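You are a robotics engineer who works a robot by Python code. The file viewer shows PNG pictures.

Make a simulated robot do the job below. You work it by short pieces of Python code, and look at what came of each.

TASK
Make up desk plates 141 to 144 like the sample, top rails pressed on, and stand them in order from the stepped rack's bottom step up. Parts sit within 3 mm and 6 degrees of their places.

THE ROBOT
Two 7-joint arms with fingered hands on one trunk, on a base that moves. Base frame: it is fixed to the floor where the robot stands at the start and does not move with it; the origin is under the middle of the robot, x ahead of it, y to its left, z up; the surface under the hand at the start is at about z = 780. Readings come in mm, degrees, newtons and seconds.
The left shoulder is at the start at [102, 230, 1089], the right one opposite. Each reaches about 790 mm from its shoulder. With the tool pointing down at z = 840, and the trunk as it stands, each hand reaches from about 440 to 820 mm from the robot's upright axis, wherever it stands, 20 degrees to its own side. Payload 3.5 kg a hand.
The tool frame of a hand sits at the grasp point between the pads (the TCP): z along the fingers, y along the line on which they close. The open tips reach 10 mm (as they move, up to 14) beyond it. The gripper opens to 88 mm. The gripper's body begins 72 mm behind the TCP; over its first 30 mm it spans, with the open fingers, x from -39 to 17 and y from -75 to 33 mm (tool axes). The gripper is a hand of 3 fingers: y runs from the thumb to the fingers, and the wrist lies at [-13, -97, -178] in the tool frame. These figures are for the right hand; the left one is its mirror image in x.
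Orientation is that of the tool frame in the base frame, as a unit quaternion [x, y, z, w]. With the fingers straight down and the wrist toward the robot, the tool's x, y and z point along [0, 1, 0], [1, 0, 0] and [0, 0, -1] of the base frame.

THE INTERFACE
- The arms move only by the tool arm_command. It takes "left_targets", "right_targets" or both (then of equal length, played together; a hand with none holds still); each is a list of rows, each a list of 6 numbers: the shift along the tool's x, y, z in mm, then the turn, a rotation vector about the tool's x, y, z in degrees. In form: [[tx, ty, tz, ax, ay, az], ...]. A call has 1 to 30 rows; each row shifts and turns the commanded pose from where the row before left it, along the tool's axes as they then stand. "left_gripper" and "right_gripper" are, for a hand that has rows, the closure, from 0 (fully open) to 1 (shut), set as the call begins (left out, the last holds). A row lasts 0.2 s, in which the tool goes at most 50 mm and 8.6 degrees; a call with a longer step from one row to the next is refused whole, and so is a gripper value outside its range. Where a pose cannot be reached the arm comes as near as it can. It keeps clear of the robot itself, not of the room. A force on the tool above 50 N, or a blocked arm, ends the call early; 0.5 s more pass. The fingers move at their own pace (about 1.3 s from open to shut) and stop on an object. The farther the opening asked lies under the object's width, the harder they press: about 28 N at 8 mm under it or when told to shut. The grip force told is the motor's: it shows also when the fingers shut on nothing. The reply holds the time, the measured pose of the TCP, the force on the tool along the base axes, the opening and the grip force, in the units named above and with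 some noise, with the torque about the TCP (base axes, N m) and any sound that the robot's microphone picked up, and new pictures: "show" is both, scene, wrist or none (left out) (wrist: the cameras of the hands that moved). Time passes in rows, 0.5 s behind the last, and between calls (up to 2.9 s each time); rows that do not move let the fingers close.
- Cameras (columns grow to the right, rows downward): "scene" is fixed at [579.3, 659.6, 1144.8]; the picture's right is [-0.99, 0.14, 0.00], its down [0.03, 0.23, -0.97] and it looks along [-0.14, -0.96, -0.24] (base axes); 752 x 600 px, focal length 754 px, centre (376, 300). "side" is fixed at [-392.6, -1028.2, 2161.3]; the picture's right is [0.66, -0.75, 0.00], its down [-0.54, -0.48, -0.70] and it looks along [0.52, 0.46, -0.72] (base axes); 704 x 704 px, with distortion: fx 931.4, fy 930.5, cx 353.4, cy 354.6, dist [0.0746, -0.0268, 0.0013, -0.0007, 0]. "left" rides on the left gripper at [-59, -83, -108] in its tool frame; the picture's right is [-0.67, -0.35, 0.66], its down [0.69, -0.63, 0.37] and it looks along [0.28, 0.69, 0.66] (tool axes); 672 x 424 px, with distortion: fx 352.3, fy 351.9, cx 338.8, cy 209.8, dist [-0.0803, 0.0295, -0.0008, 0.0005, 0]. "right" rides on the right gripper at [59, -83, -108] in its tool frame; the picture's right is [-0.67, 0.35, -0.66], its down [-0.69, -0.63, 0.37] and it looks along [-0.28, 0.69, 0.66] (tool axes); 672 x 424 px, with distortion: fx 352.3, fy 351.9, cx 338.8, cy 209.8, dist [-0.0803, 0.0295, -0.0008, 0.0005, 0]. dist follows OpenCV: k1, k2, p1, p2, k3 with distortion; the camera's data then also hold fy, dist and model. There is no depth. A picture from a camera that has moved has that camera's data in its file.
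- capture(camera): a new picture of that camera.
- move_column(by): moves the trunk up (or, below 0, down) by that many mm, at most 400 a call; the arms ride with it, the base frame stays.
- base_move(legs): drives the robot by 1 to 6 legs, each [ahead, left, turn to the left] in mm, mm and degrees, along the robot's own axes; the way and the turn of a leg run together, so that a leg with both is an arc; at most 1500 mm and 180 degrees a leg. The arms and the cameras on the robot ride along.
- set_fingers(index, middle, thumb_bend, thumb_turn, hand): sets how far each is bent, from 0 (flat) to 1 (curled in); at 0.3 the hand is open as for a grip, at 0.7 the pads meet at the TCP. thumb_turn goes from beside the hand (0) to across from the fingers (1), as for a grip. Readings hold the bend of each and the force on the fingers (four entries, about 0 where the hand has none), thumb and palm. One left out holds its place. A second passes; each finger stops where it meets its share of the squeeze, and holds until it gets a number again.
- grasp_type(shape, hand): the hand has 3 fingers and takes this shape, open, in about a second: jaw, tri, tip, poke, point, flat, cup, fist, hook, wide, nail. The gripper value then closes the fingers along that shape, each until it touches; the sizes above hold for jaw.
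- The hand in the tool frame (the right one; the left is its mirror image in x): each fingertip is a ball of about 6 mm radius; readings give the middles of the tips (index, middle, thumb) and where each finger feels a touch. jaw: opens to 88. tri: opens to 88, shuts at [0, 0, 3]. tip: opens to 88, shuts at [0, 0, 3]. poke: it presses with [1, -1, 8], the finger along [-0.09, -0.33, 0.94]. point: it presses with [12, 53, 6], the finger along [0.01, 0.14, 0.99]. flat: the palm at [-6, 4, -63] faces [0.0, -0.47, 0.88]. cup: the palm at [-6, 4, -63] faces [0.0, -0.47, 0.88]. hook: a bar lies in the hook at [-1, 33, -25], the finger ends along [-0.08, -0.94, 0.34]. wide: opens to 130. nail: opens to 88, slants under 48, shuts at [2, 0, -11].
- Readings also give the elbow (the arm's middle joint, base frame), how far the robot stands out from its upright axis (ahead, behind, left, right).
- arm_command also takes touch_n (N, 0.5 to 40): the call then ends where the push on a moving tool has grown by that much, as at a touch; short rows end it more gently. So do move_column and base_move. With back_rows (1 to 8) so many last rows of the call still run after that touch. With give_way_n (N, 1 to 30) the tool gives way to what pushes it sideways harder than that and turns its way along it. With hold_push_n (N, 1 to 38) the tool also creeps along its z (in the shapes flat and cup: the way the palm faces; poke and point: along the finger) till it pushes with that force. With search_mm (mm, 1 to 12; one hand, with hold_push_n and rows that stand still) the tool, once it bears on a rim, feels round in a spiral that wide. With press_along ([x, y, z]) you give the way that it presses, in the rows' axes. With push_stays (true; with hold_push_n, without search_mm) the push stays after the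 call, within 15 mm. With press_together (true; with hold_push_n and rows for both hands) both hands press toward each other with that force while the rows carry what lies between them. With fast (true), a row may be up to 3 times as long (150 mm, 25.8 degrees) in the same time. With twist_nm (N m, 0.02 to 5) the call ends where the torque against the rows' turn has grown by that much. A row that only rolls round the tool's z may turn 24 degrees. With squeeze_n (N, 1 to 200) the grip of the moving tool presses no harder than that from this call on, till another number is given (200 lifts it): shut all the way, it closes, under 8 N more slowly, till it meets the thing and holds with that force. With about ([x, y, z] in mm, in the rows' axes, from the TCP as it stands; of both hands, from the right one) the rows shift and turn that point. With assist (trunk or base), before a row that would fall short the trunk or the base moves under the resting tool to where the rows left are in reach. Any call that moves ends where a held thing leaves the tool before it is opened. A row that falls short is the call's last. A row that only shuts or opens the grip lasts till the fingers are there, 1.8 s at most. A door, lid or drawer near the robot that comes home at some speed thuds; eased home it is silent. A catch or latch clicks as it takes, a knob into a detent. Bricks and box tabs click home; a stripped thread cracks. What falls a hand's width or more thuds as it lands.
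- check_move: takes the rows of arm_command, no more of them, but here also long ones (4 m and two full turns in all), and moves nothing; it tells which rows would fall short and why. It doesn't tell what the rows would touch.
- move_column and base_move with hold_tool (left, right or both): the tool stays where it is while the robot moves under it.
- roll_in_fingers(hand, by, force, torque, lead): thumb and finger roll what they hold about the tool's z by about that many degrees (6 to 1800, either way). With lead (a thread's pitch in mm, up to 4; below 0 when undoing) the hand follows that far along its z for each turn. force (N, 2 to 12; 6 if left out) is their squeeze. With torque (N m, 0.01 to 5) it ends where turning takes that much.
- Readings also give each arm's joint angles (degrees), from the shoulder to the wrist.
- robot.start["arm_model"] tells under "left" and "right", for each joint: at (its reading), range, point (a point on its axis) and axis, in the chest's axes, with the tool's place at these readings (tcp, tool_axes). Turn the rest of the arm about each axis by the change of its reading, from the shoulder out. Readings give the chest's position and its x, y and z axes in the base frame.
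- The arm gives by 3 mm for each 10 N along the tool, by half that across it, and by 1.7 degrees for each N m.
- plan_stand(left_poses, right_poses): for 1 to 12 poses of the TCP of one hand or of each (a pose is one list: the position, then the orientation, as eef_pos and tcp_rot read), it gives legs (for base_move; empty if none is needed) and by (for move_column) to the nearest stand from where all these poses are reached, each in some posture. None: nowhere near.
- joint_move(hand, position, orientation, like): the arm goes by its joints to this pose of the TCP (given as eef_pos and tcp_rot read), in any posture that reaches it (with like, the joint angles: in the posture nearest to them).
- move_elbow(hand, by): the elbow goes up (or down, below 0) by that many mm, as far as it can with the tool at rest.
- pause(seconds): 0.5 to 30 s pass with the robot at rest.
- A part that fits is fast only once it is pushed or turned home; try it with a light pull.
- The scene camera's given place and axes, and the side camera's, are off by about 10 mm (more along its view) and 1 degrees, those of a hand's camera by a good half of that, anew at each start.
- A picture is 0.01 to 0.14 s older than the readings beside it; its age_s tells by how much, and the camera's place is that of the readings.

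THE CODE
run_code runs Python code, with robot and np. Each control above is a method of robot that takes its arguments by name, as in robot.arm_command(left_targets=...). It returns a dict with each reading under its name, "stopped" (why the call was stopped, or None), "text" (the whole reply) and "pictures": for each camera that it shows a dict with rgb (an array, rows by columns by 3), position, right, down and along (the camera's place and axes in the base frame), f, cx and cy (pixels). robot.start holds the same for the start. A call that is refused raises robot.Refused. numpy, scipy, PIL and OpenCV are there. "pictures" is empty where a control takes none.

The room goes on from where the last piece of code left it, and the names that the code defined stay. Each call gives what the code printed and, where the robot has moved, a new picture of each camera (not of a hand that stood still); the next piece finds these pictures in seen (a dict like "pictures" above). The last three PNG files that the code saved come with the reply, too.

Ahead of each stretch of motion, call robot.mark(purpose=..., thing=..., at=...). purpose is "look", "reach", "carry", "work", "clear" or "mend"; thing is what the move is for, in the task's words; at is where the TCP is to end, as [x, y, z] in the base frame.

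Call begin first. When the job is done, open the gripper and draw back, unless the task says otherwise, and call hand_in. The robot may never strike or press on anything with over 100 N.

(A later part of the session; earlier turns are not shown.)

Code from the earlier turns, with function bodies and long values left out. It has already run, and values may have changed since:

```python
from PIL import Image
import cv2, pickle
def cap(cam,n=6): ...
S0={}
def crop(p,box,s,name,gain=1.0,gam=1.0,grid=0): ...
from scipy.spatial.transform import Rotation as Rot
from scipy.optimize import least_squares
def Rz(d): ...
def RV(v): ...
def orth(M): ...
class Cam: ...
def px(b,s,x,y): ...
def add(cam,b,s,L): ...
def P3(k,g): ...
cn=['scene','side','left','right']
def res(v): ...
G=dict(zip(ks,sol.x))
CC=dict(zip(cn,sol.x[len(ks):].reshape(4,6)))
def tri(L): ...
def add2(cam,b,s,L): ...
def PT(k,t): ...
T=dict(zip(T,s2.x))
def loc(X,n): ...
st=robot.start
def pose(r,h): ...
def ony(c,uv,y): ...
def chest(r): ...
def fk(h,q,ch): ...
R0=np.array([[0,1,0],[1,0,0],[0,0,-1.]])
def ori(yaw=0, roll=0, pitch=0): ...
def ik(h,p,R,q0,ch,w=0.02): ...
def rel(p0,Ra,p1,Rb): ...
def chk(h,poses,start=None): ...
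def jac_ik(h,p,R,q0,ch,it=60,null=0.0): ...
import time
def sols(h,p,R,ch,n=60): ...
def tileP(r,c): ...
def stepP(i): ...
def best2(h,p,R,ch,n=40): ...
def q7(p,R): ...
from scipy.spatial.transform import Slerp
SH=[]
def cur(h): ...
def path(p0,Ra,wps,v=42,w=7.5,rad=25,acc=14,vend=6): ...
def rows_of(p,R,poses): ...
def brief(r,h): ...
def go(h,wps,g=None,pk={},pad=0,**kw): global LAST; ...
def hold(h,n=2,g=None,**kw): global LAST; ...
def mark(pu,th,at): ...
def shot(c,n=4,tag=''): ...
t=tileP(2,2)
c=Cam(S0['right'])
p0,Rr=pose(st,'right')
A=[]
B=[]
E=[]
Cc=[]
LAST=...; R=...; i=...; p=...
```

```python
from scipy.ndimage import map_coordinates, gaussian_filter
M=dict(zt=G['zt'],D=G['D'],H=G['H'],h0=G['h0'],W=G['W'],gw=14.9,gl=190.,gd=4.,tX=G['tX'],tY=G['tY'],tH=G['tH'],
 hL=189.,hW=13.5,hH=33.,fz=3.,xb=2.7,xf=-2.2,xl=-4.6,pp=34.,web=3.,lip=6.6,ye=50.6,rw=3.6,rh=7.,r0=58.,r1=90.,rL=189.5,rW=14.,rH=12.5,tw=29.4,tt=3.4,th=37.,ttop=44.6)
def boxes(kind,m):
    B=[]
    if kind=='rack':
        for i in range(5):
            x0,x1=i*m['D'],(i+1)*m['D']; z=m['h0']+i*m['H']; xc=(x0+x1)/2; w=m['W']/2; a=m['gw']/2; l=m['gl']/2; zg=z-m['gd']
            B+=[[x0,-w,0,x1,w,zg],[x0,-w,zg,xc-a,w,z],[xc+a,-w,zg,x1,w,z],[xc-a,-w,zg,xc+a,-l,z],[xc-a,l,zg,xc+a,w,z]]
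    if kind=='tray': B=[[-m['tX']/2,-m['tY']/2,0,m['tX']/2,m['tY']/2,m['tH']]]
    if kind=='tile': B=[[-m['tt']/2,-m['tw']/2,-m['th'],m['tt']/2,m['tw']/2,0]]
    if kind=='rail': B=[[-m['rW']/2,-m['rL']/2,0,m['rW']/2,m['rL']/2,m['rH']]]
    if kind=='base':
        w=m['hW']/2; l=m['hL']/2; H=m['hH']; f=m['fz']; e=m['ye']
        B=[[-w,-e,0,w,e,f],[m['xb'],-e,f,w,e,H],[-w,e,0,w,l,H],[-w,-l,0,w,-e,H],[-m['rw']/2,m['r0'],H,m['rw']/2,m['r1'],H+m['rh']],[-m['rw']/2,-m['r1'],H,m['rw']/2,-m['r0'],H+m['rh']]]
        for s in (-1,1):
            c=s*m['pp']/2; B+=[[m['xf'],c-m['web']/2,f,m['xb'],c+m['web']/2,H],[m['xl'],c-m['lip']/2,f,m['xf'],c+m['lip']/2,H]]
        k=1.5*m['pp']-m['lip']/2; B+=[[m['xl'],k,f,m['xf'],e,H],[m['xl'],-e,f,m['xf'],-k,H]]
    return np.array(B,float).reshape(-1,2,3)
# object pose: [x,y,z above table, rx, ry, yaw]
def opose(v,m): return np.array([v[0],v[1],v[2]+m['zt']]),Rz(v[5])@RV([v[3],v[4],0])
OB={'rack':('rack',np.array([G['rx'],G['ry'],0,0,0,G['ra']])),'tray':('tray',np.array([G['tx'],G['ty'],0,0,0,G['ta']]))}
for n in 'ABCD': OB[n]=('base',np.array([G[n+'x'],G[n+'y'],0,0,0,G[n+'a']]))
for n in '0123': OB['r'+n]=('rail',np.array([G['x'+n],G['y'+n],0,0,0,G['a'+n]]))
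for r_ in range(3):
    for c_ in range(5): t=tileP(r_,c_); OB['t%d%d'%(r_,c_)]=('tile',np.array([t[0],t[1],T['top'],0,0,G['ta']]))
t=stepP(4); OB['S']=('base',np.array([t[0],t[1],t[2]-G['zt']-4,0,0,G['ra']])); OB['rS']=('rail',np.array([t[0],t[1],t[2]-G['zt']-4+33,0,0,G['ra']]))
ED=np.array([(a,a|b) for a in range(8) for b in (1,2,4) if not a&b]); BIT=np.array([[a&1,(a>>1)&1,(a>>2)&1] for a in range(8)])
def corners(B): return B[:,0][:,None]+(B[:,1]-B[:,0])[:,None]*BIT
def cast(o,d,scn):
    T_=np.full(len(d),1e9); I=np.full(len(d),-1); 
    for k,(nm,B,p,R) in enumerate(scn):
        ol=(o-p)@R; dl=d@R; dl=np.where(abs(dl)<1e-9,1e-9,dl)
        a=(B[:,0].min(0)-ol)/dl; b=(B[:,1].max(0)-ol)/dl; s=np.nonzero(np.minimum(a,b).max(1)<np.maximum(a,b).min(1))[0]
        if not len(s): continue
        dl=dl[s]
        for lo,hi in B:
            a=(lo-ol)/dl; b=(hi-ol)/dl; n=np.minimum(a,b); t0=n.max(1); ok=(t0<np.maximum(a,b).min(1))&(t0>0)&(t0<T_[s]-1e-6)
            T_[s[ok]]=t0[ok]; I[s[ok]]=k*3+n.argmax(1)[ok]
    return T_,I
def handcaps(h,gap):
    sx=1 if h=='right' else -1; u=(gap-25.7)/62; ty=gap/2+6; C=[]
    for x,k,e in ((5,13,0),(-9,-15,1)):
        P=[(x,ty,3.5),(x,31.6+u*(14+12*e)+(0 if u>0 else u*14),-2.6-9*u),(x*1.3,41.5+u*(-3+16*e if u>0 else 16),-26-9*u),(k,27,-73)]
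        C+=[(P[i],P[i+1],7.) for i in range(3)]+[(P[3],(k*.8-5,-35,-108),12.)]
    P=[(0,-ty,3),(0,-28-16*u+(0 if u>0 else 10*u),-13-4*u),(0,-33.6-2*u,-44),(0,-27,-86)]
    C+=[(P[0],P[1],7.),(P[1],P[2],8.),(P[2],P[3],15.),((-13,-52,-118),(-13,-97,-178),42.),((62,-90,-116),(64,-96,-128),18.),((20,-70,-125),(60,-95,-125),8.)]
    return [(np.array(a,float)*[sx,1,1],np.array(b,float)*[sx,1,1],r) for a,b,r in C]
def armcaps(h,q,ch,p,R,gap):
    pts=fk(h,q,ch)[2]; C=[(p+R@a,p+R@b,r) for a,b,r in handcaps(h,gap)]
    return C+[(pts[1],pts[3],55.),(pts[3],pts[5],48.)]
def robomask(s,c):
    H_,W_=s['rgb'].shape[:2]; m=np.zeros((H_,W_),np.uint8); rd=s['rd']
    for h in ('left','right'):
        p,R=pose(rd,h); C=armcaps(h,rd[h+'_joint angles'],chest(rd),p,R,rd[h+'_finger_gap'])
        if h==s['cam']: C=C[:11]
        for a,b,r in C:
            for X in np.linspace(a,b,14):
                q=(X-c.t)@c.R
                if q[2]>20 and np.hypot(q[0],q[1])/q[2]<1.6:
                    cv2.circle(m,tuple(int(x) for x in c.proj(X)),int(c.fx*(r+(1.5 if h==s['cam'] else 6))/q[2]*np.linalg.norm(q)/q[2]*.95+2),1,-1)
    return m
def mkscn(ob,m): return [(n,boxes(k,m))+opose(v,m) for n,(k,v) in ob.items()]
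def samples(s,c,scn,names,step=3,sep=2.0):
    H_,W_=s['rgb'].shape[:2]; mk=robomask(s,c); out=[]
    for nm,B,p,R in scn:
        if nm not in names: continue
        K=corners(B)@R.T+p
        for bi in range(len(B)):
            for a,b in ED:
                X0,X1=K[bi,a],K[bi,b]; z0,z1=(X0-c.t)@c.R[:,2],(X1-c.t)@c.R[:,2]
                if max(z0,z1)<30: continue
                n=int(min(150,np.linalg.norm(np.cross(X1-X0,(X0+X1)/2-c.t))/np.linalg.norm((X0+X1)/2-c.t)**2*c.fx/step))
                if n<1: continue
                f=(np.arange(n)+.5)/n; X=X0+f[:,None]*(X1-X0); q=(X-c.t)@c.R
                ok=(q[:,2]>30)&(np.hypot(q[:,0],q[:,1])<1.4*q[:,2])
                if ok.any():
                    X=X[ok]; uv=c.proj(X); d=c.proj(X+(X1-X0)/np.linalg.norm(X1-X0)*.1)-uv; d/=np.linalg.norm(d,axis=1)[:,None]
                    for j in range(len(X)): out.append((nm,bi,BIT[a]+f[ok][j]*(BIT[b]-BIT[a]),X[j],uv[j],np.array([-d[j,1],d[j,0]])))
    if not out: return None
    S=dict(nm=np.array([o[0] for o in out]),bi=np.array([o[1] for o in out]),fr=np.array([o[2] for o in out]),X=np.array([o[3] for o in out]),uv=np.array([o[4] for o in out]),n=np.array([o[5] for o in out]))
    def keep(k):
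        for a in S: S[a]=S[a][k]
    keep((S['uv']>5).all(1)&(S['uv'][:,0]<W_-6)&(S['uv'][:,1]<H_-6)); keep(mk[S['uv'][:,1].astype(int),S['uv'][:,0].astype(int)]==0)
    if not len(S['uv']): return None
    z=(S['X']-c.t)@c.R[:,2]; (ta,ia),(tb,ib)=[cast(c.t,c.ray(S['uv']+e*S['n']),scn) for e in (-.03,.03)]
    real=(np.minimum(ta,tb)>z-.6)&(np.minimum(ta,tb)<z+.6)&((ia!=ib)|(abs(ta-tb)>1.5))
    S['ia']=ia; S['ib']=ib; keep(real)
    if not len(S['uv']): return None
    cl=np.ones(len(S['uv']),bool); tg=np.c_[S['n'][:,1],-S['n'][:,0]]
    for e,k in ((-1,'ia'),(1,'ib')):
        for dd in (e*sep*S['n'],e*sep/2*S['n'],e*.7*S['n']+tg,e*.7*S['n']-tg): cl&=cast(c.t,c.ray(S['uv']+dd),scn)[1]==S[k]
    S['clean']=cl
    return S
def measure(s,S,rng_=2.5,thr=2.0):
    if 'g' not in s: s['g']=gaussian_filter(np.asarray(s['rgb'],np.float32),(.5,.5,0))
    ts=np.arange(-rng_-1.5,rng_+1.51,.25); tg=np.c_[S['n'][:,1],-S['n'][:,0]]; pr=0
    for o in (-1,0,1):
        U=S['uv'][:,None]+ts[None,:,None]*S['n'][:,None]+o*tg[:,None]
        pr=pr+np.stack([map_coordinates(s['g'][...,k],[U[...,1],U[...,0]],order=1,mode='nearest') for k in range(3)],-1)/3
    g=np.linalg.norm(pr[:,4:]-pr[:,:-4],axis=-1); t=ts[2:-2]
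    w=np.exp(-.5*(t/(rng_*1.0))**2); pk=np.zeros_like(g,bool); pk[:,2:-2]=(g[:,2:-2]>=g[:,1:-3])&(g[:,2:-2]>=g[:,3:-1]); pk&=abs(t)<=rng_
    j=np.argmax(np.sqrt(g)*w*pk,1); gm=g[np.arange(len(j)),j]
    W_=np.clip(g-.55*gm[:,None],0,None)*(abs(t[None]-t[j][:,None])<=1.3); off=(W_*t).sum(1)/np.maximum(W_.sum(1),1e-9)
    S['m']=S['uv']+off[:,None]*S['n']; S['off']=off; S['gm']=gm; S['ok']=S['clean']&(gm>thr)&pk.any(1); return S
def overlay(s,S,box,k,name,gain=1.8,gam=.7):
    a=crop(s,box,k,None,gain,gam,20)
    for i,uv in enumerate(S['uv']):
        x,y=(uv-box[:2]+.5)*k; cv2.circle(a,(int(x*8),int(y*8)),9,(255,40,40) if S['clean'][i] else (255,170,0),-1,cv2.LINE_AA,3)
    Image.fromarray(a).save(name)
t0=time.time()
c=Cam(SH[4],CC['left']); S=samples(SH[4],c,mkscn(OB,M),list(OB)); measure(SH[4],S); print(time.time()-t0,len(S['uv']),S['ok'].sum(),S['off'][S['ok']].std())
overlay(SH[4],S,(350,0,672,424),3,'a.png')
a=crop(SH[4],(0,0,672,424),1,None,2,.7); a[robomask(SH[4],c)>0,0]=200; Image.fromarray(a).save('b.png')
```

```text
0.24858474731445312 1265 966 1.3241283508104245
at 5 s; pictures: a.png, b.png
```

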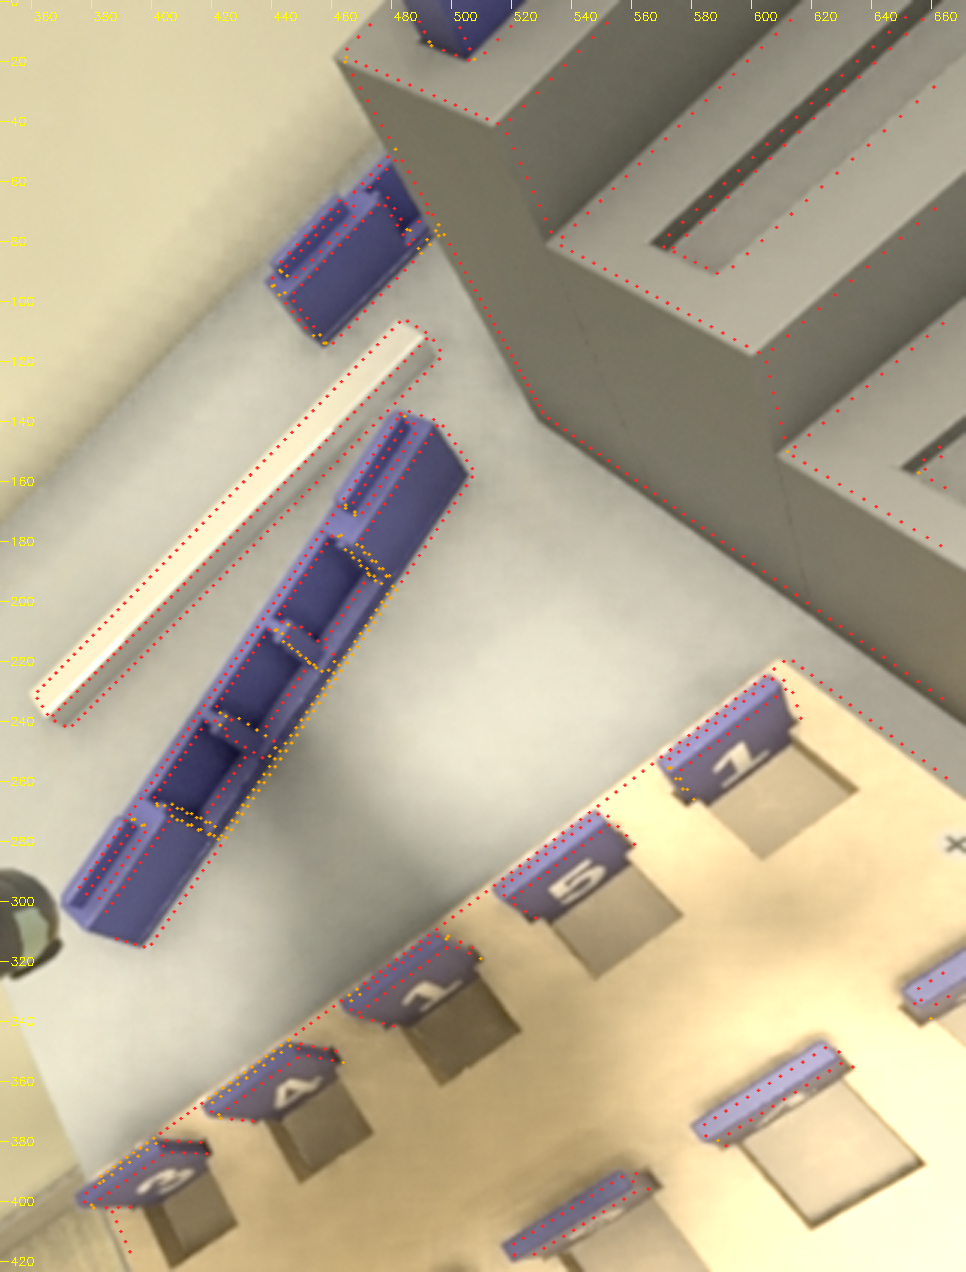

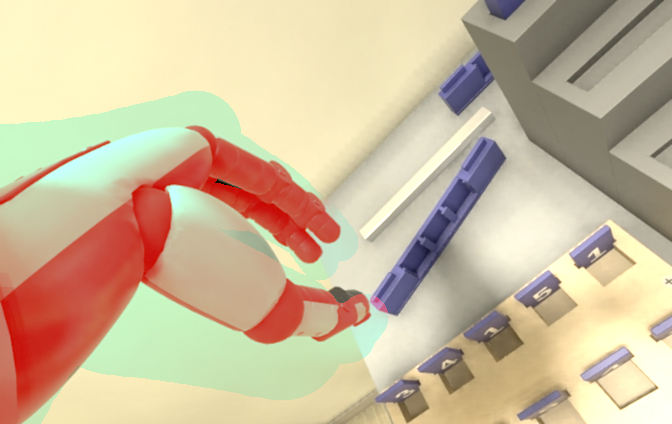

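```python
TC={'left':np.array([-59.,-83,-108]),'right':np.array([59.,-83,-108])}
RC={}
for h in TC: RC[h]=pose(st,h)[1].T@Cam(S0[h]).R0
RC['left']=orth((RC['left']+pose(SH[4]['rd'],'left')[1].T@Cam(SH[4]).R0)/2)
def tool0(s):
    """tool pose of a hand camera's shot from its two readings"""
    h=s['cam']; c=Cam(s); R=c.R0@RC[h].T; p=c.t0-R@TC[h]; return (p+pose(s['rd'],h)[0])/2,R
def toolof(s,d=None):
    d=s.get('d',np.zeros(6)) if d is None else d
    if 'T0' not in s: s['T0']=tool0(s)
    p,R=s['T0']; return p+d[:3],RV(d[3:])@R
def camof(s,cc=None,d=None):
    cc=CC[s['cam']] if cc is None else cc
    if 'C' not in s: s['C']=Cam(s)
    c=s['C']
    if s['cam'] in TC:
        p,R=toolof(s,d); c.R0=R@RC[s['cam']]; c.t0=p+R@TC[s['cam']]
    return c.set(cc)
PTS=[]  # (shot seen in, hand shot giving the tool pose, point in the tool frame, pixel, sigma)
tips=np.array(SH[4]['rd']['left_fingertips'])
PTS+=[(4,4,tips[0],px((240,170),6,532,368),1.5),(4,4,tips[1],px((240,170),6,420,490),1.5),(4,4,tips[2],px((240,170),6,690,803),2),(5,4,tips[1],px((315,230),9,372,780),.8),(5,4,tips[2],px((315,230),9,770,742),.8)]
tips=np.array(st['right_fingertips'])
PTS+=[(0,3,tips[2],px((340,10),5,483,864),.8),(0,3,tips[0],px((340,10),5,142,870),.8)]
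def obj_of(s,ob): return {n:v for n,v in s.get('ob',ob).items()}
def BA(shots,free_ob,free_m=(),free_cam=(),free_d=True,names=None,iters=3,rngs=(3,2,1.5),sig=.35,verbose=True,pts=True,dsig=(.8,.08),step=3):
    """free_ob: {name: indices of the pose that are free}"""
    for it in range(iters):
        D_=[]
        for i in shots:
            s=SH[i]; ob={n:OB[n] for n in s.get('has',OB) if n in OB}; S=samples(s,camof(s),mkscn(ob,M),names or list(ob),step=step)
            if S is None: continue
            measure(s,S,rngs[min(it,len(rngs)-1)]); s['S']=S; k=S['ok']
            grp=[(n,np.nonzero(S['nm'][k]==n)[0]) for n in set(S['nm'][k])]
            D_.append((i,grp,S['bi'][k],S['fr'][k],S['m'][k],S['n'][k]))
        lay=[('m',k,None) for k in free_m]+[('o',n,j) for n,js in free_ob.items() for j in js]+[('c',c,j) for c in free_cam for j in range(6)]
        if free_d: lay+=[('d',i,j) for i in shots if SH[i]['cam'] in TC for j in range(6)]
        for i in shots: SH[i].setdefault('d',np.zeros(6))
        def ref(a,k): return OB[k][1] if a=='o' else CC[k] if a=='c' else SH[k]['d']
        x0=np.array([M[k] if a=='m' else ref(a,k)[j] for a,k,j in lay])
        def put(x):
            for (a,k,j),v in zip(lay,x):
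                if a=='m': M[k]=v
                else: ref(a,k)[j]=v
        def f(x):
            put(x); BX={k:boxes(k,M) for k in set(v[0] for v in OB.values())}; OP={}; r=[]
            for i,grp,bi,fr,m_,n_ in D_:
                X=np.zeros((len(bi),3))
                for n,ix in grp:
                    if n not in OP: OP[n]=opose(OB[n][1],M)
                    B=BX[OB[n][0]][bi[ix]]; X[ix]=(B[:,0]+(B[:,1]-B[:,0])*fr[ix])@OP[n][1].T+OP[n][0]
                e=((camof(SH[i]).proj(X)-m_)*n_).sum(1)/sig
                r.append(np.sign(e)*np.sqrt(np.log1p(e*e))*.6)
            if pts:
                for i,j,X,uv,sg in PTS:
                    if i in shots: p,R=toolof(SH[j]); r.append((camof(SH[i]).proj(p+R@X)-uv)/sg)
            for c in free_cam: r.append(CC[c]/(np.array([3.5,3.5,4,.4,.4,.4]) if c in TC else np.array([7,7,12,.7,.7,.7])))
            if free_d: r+=[SH[i]['d']/np.repeat(dsig,3) for i in shots if SH[i]['cam'] in TC]
            r.append((x-x0)/5.)
            return np.concatenate(r)
        so=least_squares(f,x0,max_nfev=12,method='trf'); put(so.x)
    if verbose:
        for i in shots:
            s=SH[i]
            if 'S' in s: o=s['S']['off'][s['S']['ok']]; print(i,s['cam'],len(o),'med|e| %.2f'%np.median(abs(o)),s['d'] if s['cam'] in TC else '')
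        for n in free_ob: print(n,OB[n][1])
        for c in free_cam: print(c,CC[c])
        if free_m: print({k:round(float(M[k]),2) for k in free_m})
    return so
for c in CC: CC[c]=np.array(CC[c])
t0=time.time()
big={n:[0,1,5] for n in ['rack','tray','A','B','C','D','r0','r1','r2','r3']}
BA([4],{},names=list(big),iters=2,rngs=(4,2),pts=False,dsig=(2,.2))
BA([0,1,2,3,4,5],big,['zt','D','H','h0','W','gw','gl','gd','tX','tY','tH','hL','hW','hH','rL','rW','rH'],cn,names=list(big),iters=3,rngs=(2,1.5,1.5),step=5)
for i,j,X,uv,sg in PTS: p,R=toolof(SH[j]); print(i,camof(SH[i]).proj(p+R@X)-uv)
print(time.time()-t0)
```

```text
4 left 794 med|e| 0.31 [-1.24 -1.72 -1.34 -0.18 -0.18 -0.01]
0 scene 647 med|e| 0.14 
1 side 449 med|e| 0.08 
2 left 401 med|e| 0.12 [0.19 0.9  0.19 0.05 0.01 0.02]
3 right 757 med|e| 0.10 [-0.16 -0.13 -0.06  0.03 -0.04  0.02]
4 left 465 med|e| 0.14 [ 0.02 -0.72 -0.11 -0.07 -0.02 -0.02]
5 scene 642 med|e| 0.14 
rack [ 331.93 -205.54    0.      0.      0.     -3.12]
tray [407.98  28.21   0.     0.     0.    -3.15]
A [576.06   3.67   0.     0.     0.    13.41]
B [ 680.05 -191.27    0.      0.      0.     -1.95]
C [ 621.5  -243.37    0.      0.      0.    175.91]
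D [ 422.68 -448.06    0.      0.      0.    165.12]
r0 [642.99 -21.15   0.     0.     0.    -0.87]
r1 [ 565.07 -440.67    0.      0.      0.     -2.99]
r2 [ 609.49 -474.18    0.      0.      0.      0.26]
r3 [ 664.59 -472.19    0.      0.      0.     -2.74]
scene [ 0.14 -0.15 16.01 -0.07  0.61 -0.18]
side [ 0.5  -4.12  1.23  0.37 -0.43 -0.23]
left [ 4.51  4.45 -3.1   0.17  0.46 -0.33]
right [-5.67  8.62 -1.1   0.89 -0.22  0.43]
{'zt': 777.57, 'D': 50.25, 'H': 35.27, 'h0': 15.16, 'W': 208.92, 'gw': 15.69, 'gl': 190.76, 'gd': 6.47, 'tX': 158.64, 'tY': 233.68, 'tH': 17.74, 'hL': 188.46, 'hW': 13.85, 'hH': 33.57, 'rL': 189.01, 'rW': 14.41, 'rH': 12.89}
4 [ 0.29 -1.15]
4 [0.74 0.63]
4 [-0.43  1.16]
5 [0.2  0.67]
5 [ 0.02 -0.73]
0 [-0.45 -0.24]
0 [0.81 0.61]
7.898488998413086
at 5 s; pictures: none, as the robot has not moved
```

```python
def retile():
    p,R=opose(OB['tray'][1],M)
    for r_ in range(3):
        for c_ in range(5):
            n='t%d%d'%(r_,c_); t=R@[(T['x0']+r_*T['dx'])*.997,(T['y0']+c_*T['dy'])*.997,0]+p; OB[n]=('tile',np.array([t[0],t[1],45,0,0,OB['tray'][1][5]]))
retile()
def stepP(i):
    p,R=opose(OB['rack'][1],M); return R@[(i+.5)*M['D'],0,M['h0']+i*M['H']]+p
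t=stepP(4); ra=OB['rack'][1][5]; OB['S']=('base',np.array([t[0],t[1],t[2]-M['zt']-6,0,0,ra])); OB['rS']=('rail',np.array([t[0],t[1],t[2]-M['zt']-6+33.5,0,0,ra]))
TN=[n for n in OB if n[0]=='t' and n!='tray']
BA([0,1,2,3,4,5],{**{n:[0,1,2] for n in TN},'S':[0,1,2],'rS':[0,1,2]},['tw','tt'],free_d=False,names=TN+['S','rS'],pts=False,rngs=(2,1.5,1.2),step=2)
print(stepP(4)-[0,0,M['zt']])
BA([2,3,4],{},['fz','xb','xl','pp','lip','ye','rw','rh','r0','r1'],free_d=False,names=list('ABD'),pts=False,rngs=(1.5,1.2,1.2),step=2)
s=SH[3]; p,R=toolof(s); a=crop(s,(260,150,420,424),4,None,2,.7,20)
for X in st['right_fingertips']:
    uv=camof(s).proj(p+R@X); x,y=(uv-[260,150]+.5)*4; cv2.circle(a,(int(x),int(y)),int(4*352*6/np.linalg.norm(p+R@X-camof(s).t)),(255,0,0),1)
Image.fromarray(a).save('b.png')
overlay(SH[4],SH[4]['S'],(360,120,520,330),6,'a.png')
```

```text
0 scene 549 med|e| 0.16 
1 side 181 med|e| 0.09 
2 left 366 med|e| 0.20 [0.19 0.9  0.19 0.05 0.01 0.02]
3 right 71 med|e| 0.13 [-0.16 -0.13 -0.06  0.03 -0.04  0.02]
4 left 244 med|e| 0.16 [ 0.02 -0.72 -0.11 -0.07 -0.02 -0.02]
5 scene 549 med|e| 0.16 
t00 [349.25 -62.76  43.98   0.     0.    -3.15]
t01 [351.73 -16.29  44.2    0.     0.    -3.15]
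t02 [353.9   28.93  43.78   0.     0.    -3.15]
t03 [356.3   74.88  43.64   0.     0.    -3.15]
t04 [358.74 120.84  43.55   0.     0.    -3.15]
t10 [410.14 -64.87  45.34   0.     0.    -3.15]
t11 [412.72 -18.36  45.61   0.     0.    -3.15]
t12 [415.05  27.53  44.55   0.     0.    -3.15]
t13 [417.4   73.13  45.48   0.     0.    -3.15]
t14 [419.94 119.41  45.28   0.     0.    -3.15]
t20 [470.22 -68.01  45.01   0.     0.    -3.15]
t21 [472.8  -21.85  44.56   0.     0.    -3.15]
t22 [475.38  24.42  44.84   0.     0.    -3.15]
t23 [477.82  70.57  44.7    0.     0.    -3.15]
t24 [480.38 116.8   44.8    0.     0.    -3.15]
S [ 558.01 -217.81  150.14    0.      0.     -3.12]
rS [ 557.75 -217.81  184.23    0.      0.     -3.12]
{'tw': 29.63, 'tt': 3.78}
[ 557.74 -217.83  156.25]
2 left 395 med|e| 0.13 [0.19 0.9  0.19 0.05 0.01 0.02]
3 right 307 med|e| 0.10 [-0.16 -0.13 -0.06  0.03 -0.04  0.02]
4 left 536 med|e| 0.15 [ 0.02 -0.72 -0.11 -0.07 -0.02 -0.02]
{'fz': 4.21, 'xb': 2.31, 'xl': -4.83, 'pp': 34.29, 'lip': 7.11, 'ye': 48.9, 'rw': 3.94, 'rh': 8.64, 'r0': 58.06, 'r1': 89.84}
at 5 s; pictures: b.png, a.png
```

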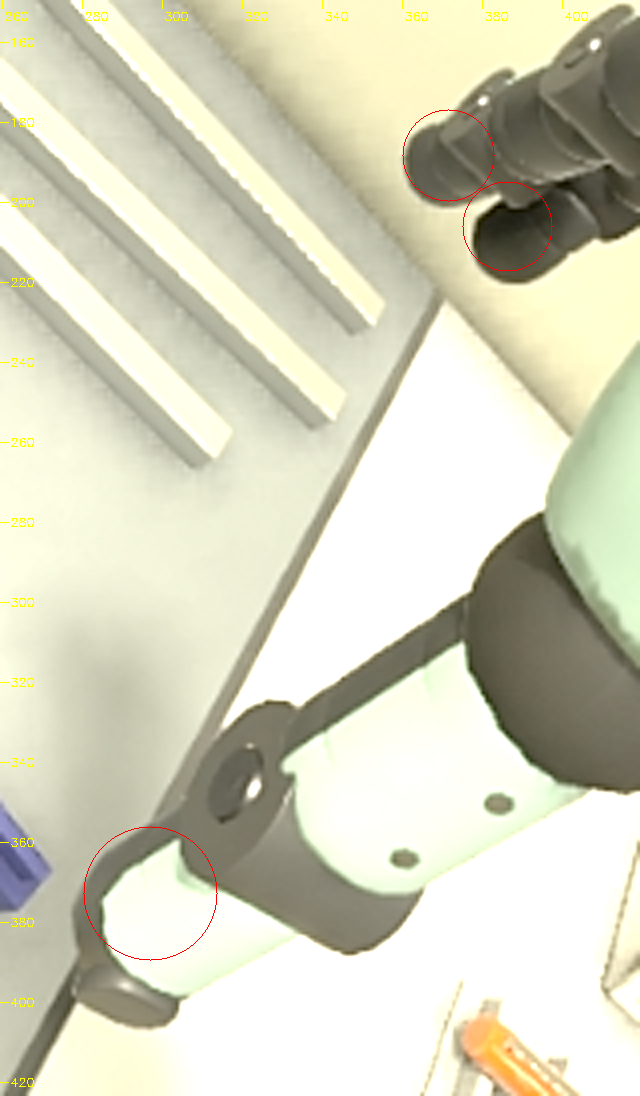

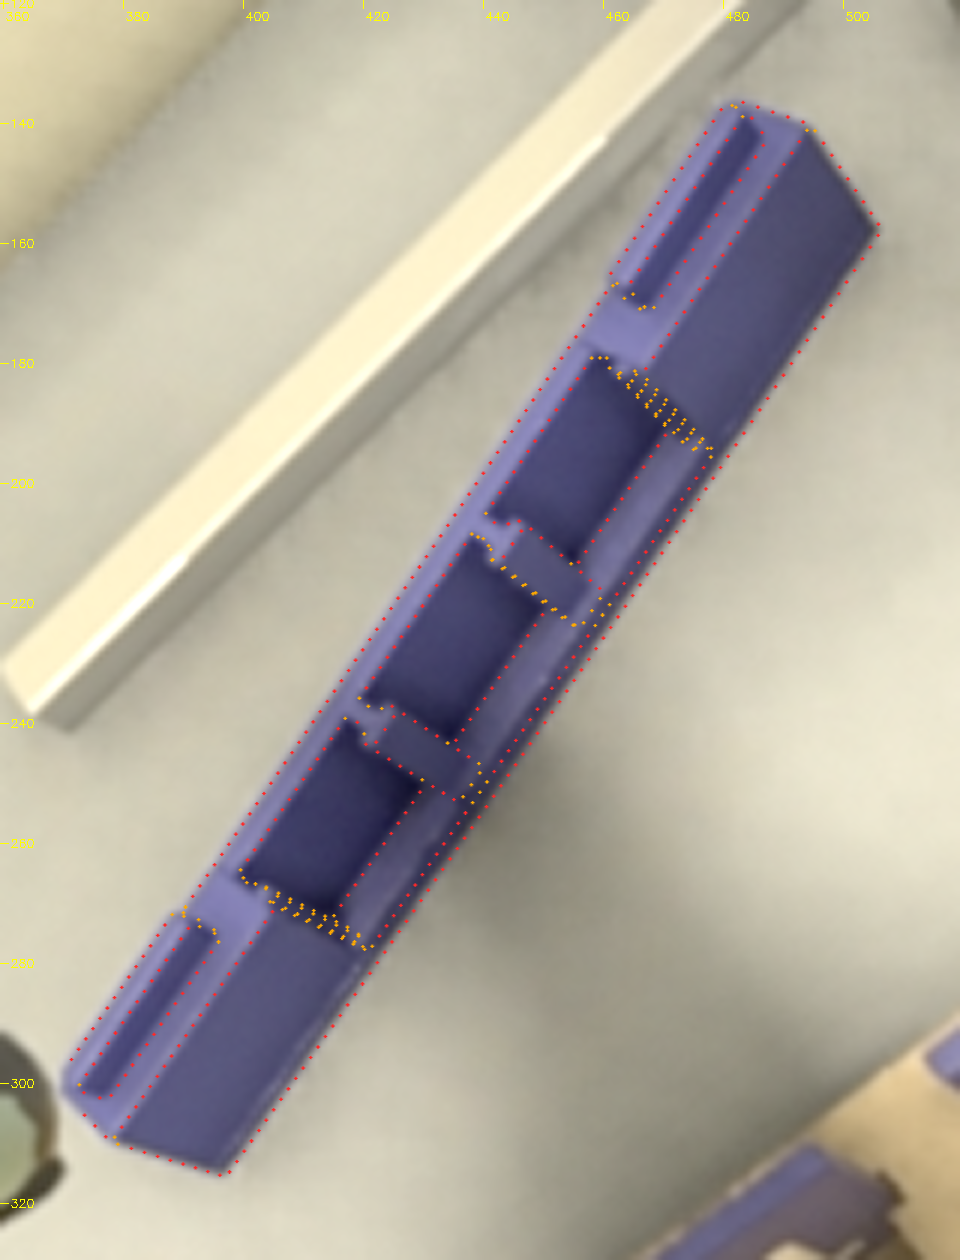

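```python
tips=np.array(st['right_fingertips'])
PTS+=[(3,3,tips[0],px((260,150),4,446,165),1.5),(3,3,tips[1],px((260,150),4,515,240),1.5),(3,3,tips[2],px((260,150),4,141,903),2.5)]
M['ye']=50.0; M['xf']=-2.3
def cur(h):
    for s in SH[::-1]:
        if s['cam']==h:
            if np.linalg.norm(np.array(s['rd'][h+'_eef_pos'])-LAST[h+'_eef_pos'])<1e-6: return toolof(s)
            break
    s=dict(robot.capture(camera=h)['pictures'][h]); s['cam']=h; s['rd']=LAST
    return tool0(s)
def tilePos(n): return opose(OB[n][1],M)[0]
t=tilePos('t22'); mark('reach','digit tile 1',t+[0,0,-1])
go('left',[(t+[0,0,28],ori(-3.15))])
i=shot('left'); j=shot('scene')
BA([i],{},names=list(big),rngs=(5,2.5,1.5),pts=False,dsig=(1.5,.1))
print(toolof(SH[i])[0],t+[0,0,28],LAST['left_fingertips'])
S=samples(SH[i],camof(SH[i]),mkscn(OB,M),list(OB)); overlay(SH[i],S,(280,0,672,424),3,'a.png')
```

```text
l t 6.9 p [477.2  24.5 851.2] ypr [-3.08 -0.07 -0.25] F [0.3, 0.1, -0.3] gap 25.7 grip 0.0 q [107  45 -92 123  81 -95 135] 
   > left joints allow a turn about the tool's z of: [170.0, -60.0]
6 left 586 med|e| 0.16 [-0.8   0.09 -1.01  0.11  0.01 -0.04]
[476.64  24.8  849.75] [475.38  24.42 850.41] [[-5.1, 19.2, 3.0], [9.6, 18.8, 4.5], [-0.5, -20.0, 3.2]]
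at 7 s; pictures: scene, left, side, a.png
```

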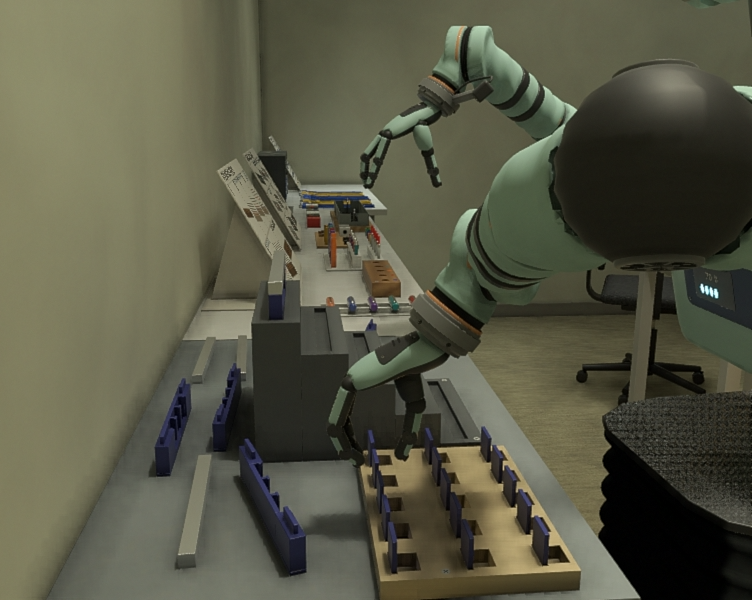

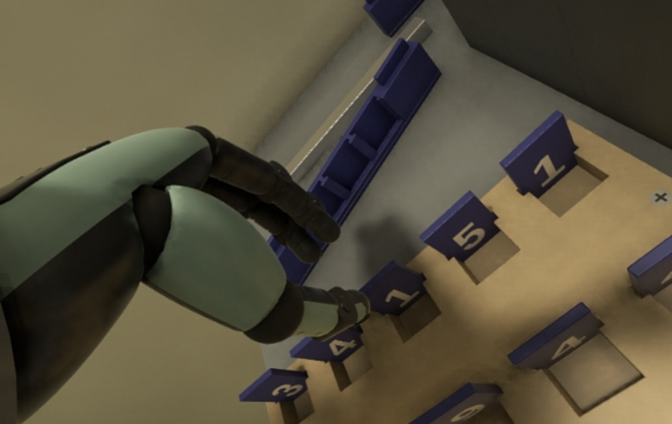

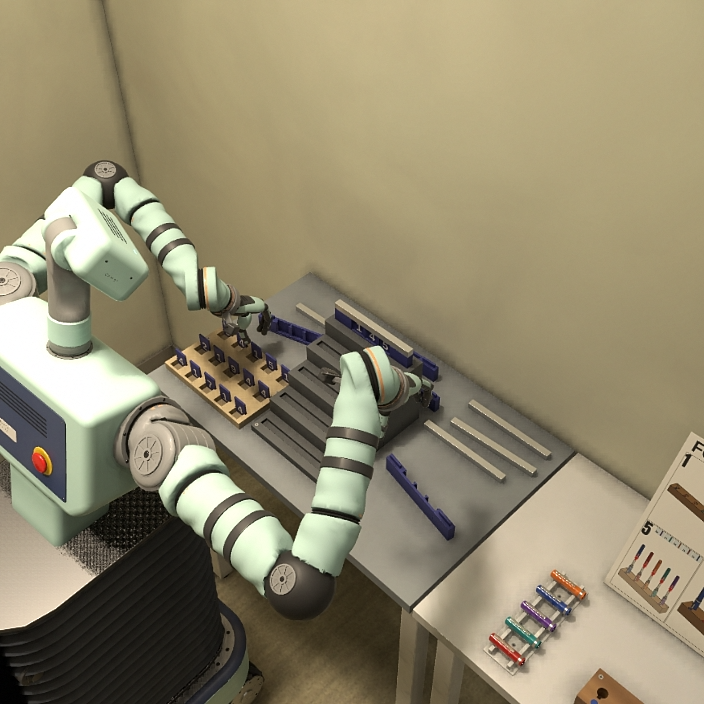

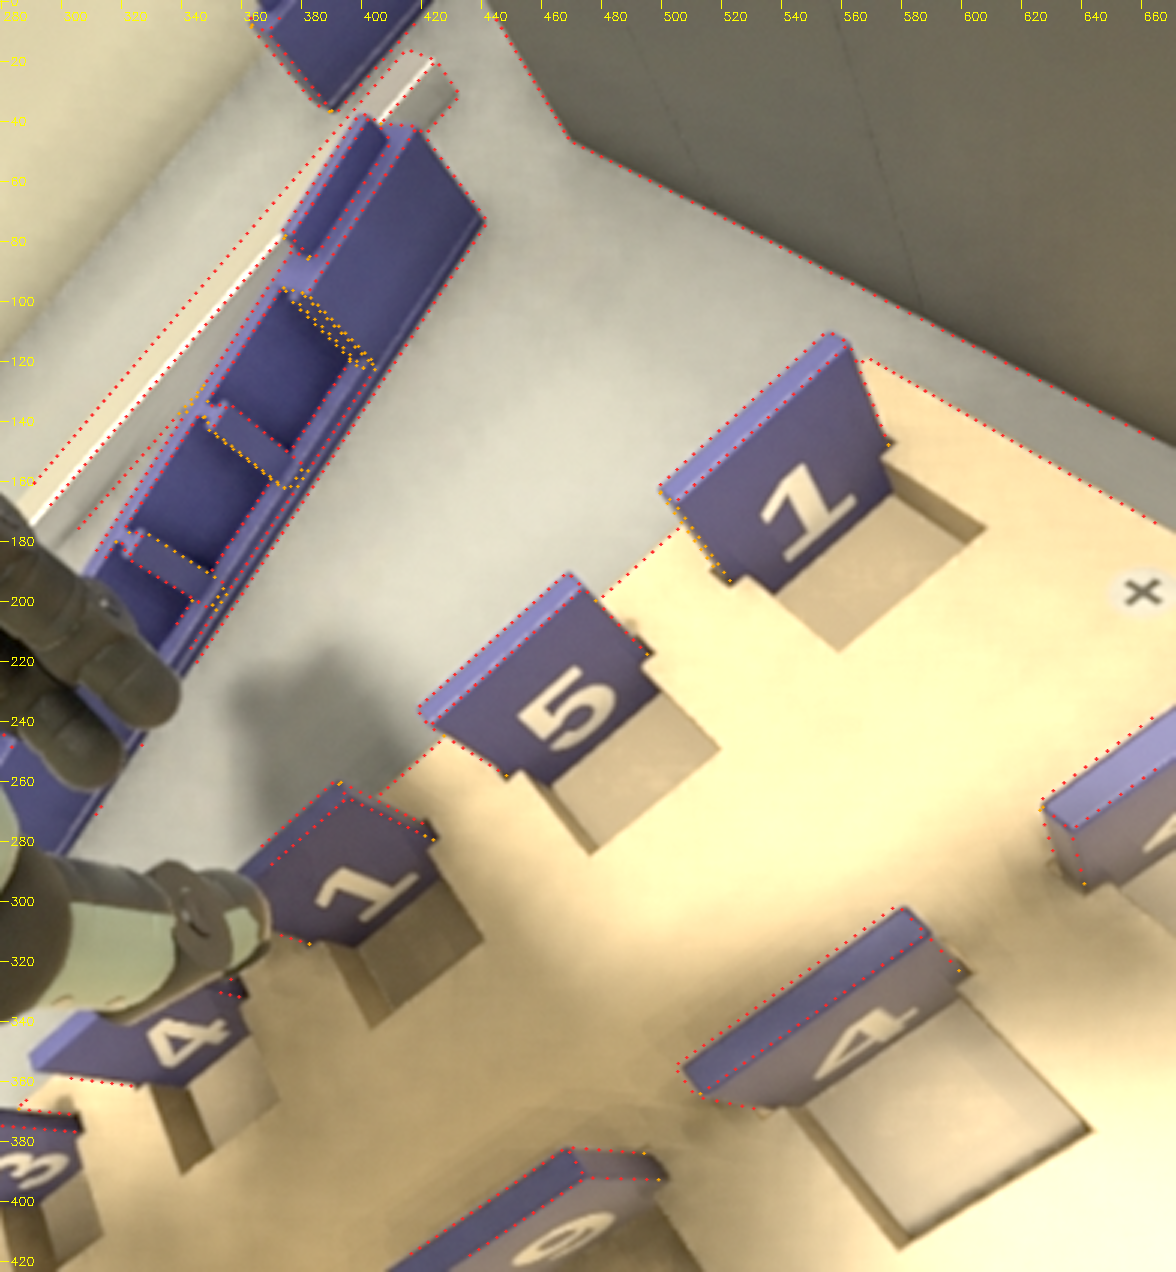

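```python
def circ(si,ti,h,box,k,name):
    s=SH[si]; p,R=toolof(SH[ti]); a=crop(s,box,k,None,2,.7,10); c=camof(s)
    for X in SH[ti]['rd'][h+'_fingertips']:
        x,y=(c.proj(p+R@X)-box[:2]+.5)*k; cv2.circle(a,(int(x),int(y)),int(k*c.fx*6/((p+R@X-c.t)@c.R[:,2])),(255,0,0),1)
    Image.fromarray(a).save(name)
for n in TN: OB[n][1][2]=44.9
near=['t20','t21','t22','t23','t24','t10','t11','t12','t13','t14']
so=BA([0,1,2,3,4,5,6],{**big,**{n:[0,1] for n in TN}},['zt','D','H','h0','W','gw','gl','gd','tX','tY','tH','hL','hW','hH','rL','rW','rH','tw','tt','rh','rw','xb','xl','fz'],cn,names=list(big)+TN,iters=2,rngs=(1.5,1.5),step=4)
for i,j,X,uv,sg in PTS: p,R=toolof(SH[j]); print(i,camof(SH[i]).proj(p+R@X)-uv)
c=camof(SH[6]); p,R=opose(OB['t20'][1],M)
for x,y in [(772,595),(893,492)]:
    d=c.ray(px((280,0),3,x,y))@R; o=(c.t-p)@R; print('tile foot',o+d*(-M['tt']/2-o[0])/d[0])
circ(7,6,'left',(320,400,440,510),8,'a.png')
```

```text
0 scene 1084 med|e| 0.14 
1 side 601 med|e| 0.07 
2 left 622 med|e| 0.12 [ 0.31  0.94  0.63  0.03 -0.02  0.04]
3 right 969 med|e| 0.10 [-0.11 -0.54 -0.16  0.03 -0.04  0.01]
4 left 753 med|e| 0.11 [ 0.2  -0.72  0.11 -0.08 -0.05 -0.  ]
5 scene 1079 med|e| 0.15 
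6 left 692 med|e| 0.13 [-0.49  0.31 -0.59  0.03  0.06 -0.04]
rack [ 332.39 -205.46    0.      0.      0.     -3.05]
tray [408.23  28.25   0.     0.     0.    -3.1 ]
A [576.24   3.94   0.     0.     0.    13.5 ]
B [ 680.26 -190.87    0.      0.      0.     -1.9 ]
C [ 621.78 -242.95    0.      0.      0.    175.94]
D [ 423.25 -447.67    0.      0.      0.    165.19]
r0 [643.08 -20.9    0.     0.     0.    -0.8 ]
r1 [ 565.66 -440.04    0.      0.      0.     -2.92]
r2 [ 610.06 -473.52    0.      0.      0.      0.33]
r3 [ 665.15 -471.42    0.      0.      0.     -2.69]
t00 [350.2  -60.98  44.9    0.     0.    -3.15]
t01 [352.17 -16.13  44.9    0.     0.    -3.15]
t02 [354.8   30.54  44.9    0.     0.    -3.15]
t03 [357.43  77.12  44.9    0.     0.    -3.15]
t04 [359.88 123.27  44.9    0.     0.    -3.15]
t10 [410.4  -64.81  44.9    0.     0.    -3.15]
t11 [412.81 -18.46  44.9    0.     0.    -3.15]
t12 [415.23  27.66  44.9    0.     0.    -3.15]
t13 [417.47  73.11  44.9    0.     0.    -3.15]
t14 [420.15 119.97  44.9    0.     0.    -3.15]
t20 [470.48 -67.78  44.9    0.     0.    -3.15]
t21 [472.92 -21.82  44.9    0.     0.    -3.15]
t22 [475.49  24.3   44.9    0.     0.    -3.15]
t23 [477.91  70.59  44.9    0.     0.    -3.15]
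t24 [480.47 116.76  44.9    0.     0.    -3.15]
scene [ 0.71 -0.36 16.29 -0.07  0.55 -0.18]
side [ 2.35 -4.38  2.63  0.38 -0.49 -0.26]
left [ 4.4   4.36 -3.01  0.12  0.47 -0.33]
right [-5.48  7.65 -0.93  0.93 -0.28  0.37]
{'zt': 777.92, 'D': 50.22, 'H': 35.27, 'h0': 15.1, 'W': 208.65, 'gw': 15.65, 'gl': 190.49, 'gd': 6.47, 'tX': 158.59, 'tY': 233.5, 'tH': 17.73, 'hL': 188.32, 'hW': 13.74, 'hH': 33.58, 'rL': 188.82, 'rW': 14.51, 'rH': 12.8, 'tw': 29.65, 'tt': 3.81, 'rh': 8.71, 'rw': 3.93, 'xb': 2.14, 'xl': -4.65, 'fz': 4.37}
4 [ 0.46 -1.26]
4 [0.9  0.53]
4 [-0.2   1.12]
5 [0.09 0.63]
5 [-0.06 -0.75]
0 [-0.13 -0.13]
0 [1.12 0.72]
3 [ 0.7  -0.25]
3 [-1.76 -1.37]
3 [2.03 0.9 ]
tile foot [ -1.91  10.82 -38.63]
tile foot [ -1.91 -12.89 -39.01]
at 7 s; pictures: a.png
```

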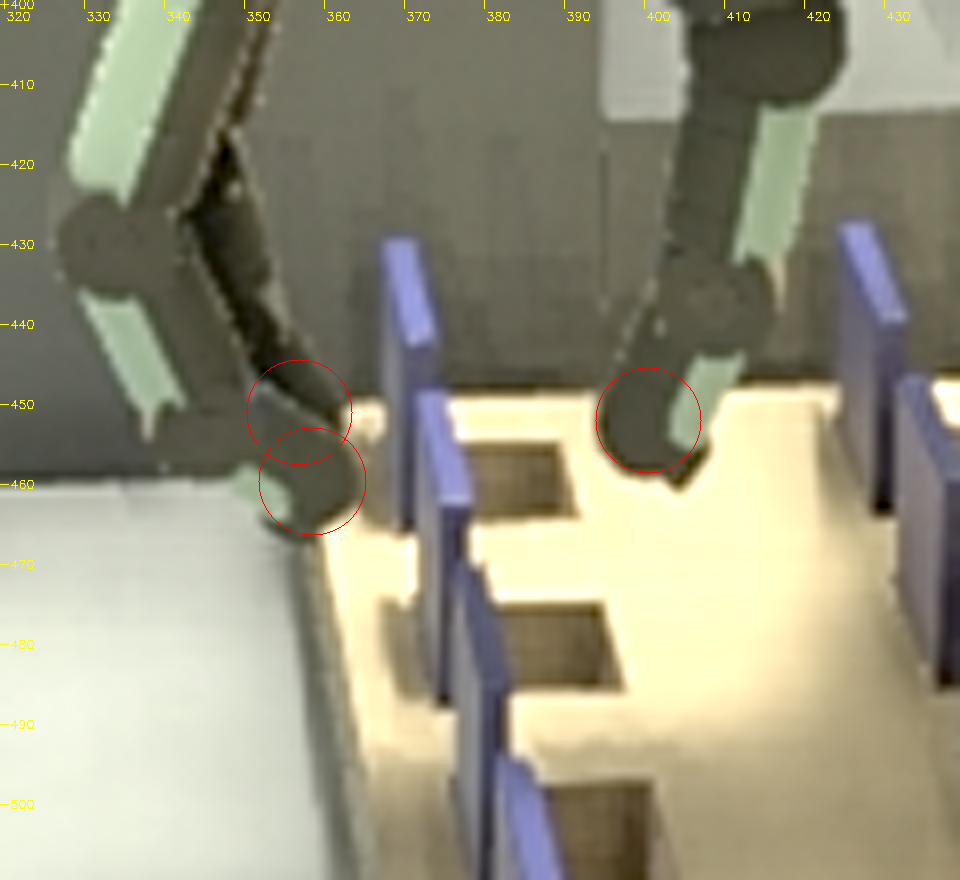

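```python
M['th']=38.8
t=tilePos('t22'); Rg=ori(-3.1)
go('left',[(t+[0,0,-1.5]+Rg@[-0.5,0.5,0],Rg)],pk=dict(v=15,vend=4))
hold('left',1,g=1.0,squeeze_n=10)
print(LAST['left_fingertips'],LAST['left_finger forces'])
i=shot('left'); j=shot('scene')
crop(SH[i],(260,170,460,350),5,'a.png',2,.7,20); crop(SH[j],(320,440,440,540),8,'b.png',2,.7,10)
```

```text
l t 8.0 p [475.7  24.1 822.4] ypr [-3.08 -0.07 -0.25] F [0.6, 0.4, 0.2] gap 25.7 grip 0.0 q [104  43 -93 122  76 -95 136] 
   > left joints allow a turn about the tool's z of: [60.0, -30.0]
l t 9.7 p [476.   24.2 822.2] ypr [-3.08 -0.07 -0.25] F [0.2, -0.8, 0.2] gap 2.1 grip 10.2 q [104  43 -93 122  76 -95 136] 
   > left_mean force: [0.11, 0.13, 0.24]
   > left_touch: [[-5.1, 2.3, 2.6], [10.1, 1.3, 3.2], [-0.7, -2.9, 2.2]]
   > right_mean force: [-0.09, 0.02, 0.09]
   > left joints allow a turn about the tool's z of: [60.0, -30.0]
[[-4.9, 4.8, 3.3], [9.6, 5.3, 2.6], [0.3, -6.5, 2.2]] [4.9, 4.2, 0.0, 0.1, 8.5, 0.1]
at 10 s; pictures: scene, left, side, a.png, b.png
```

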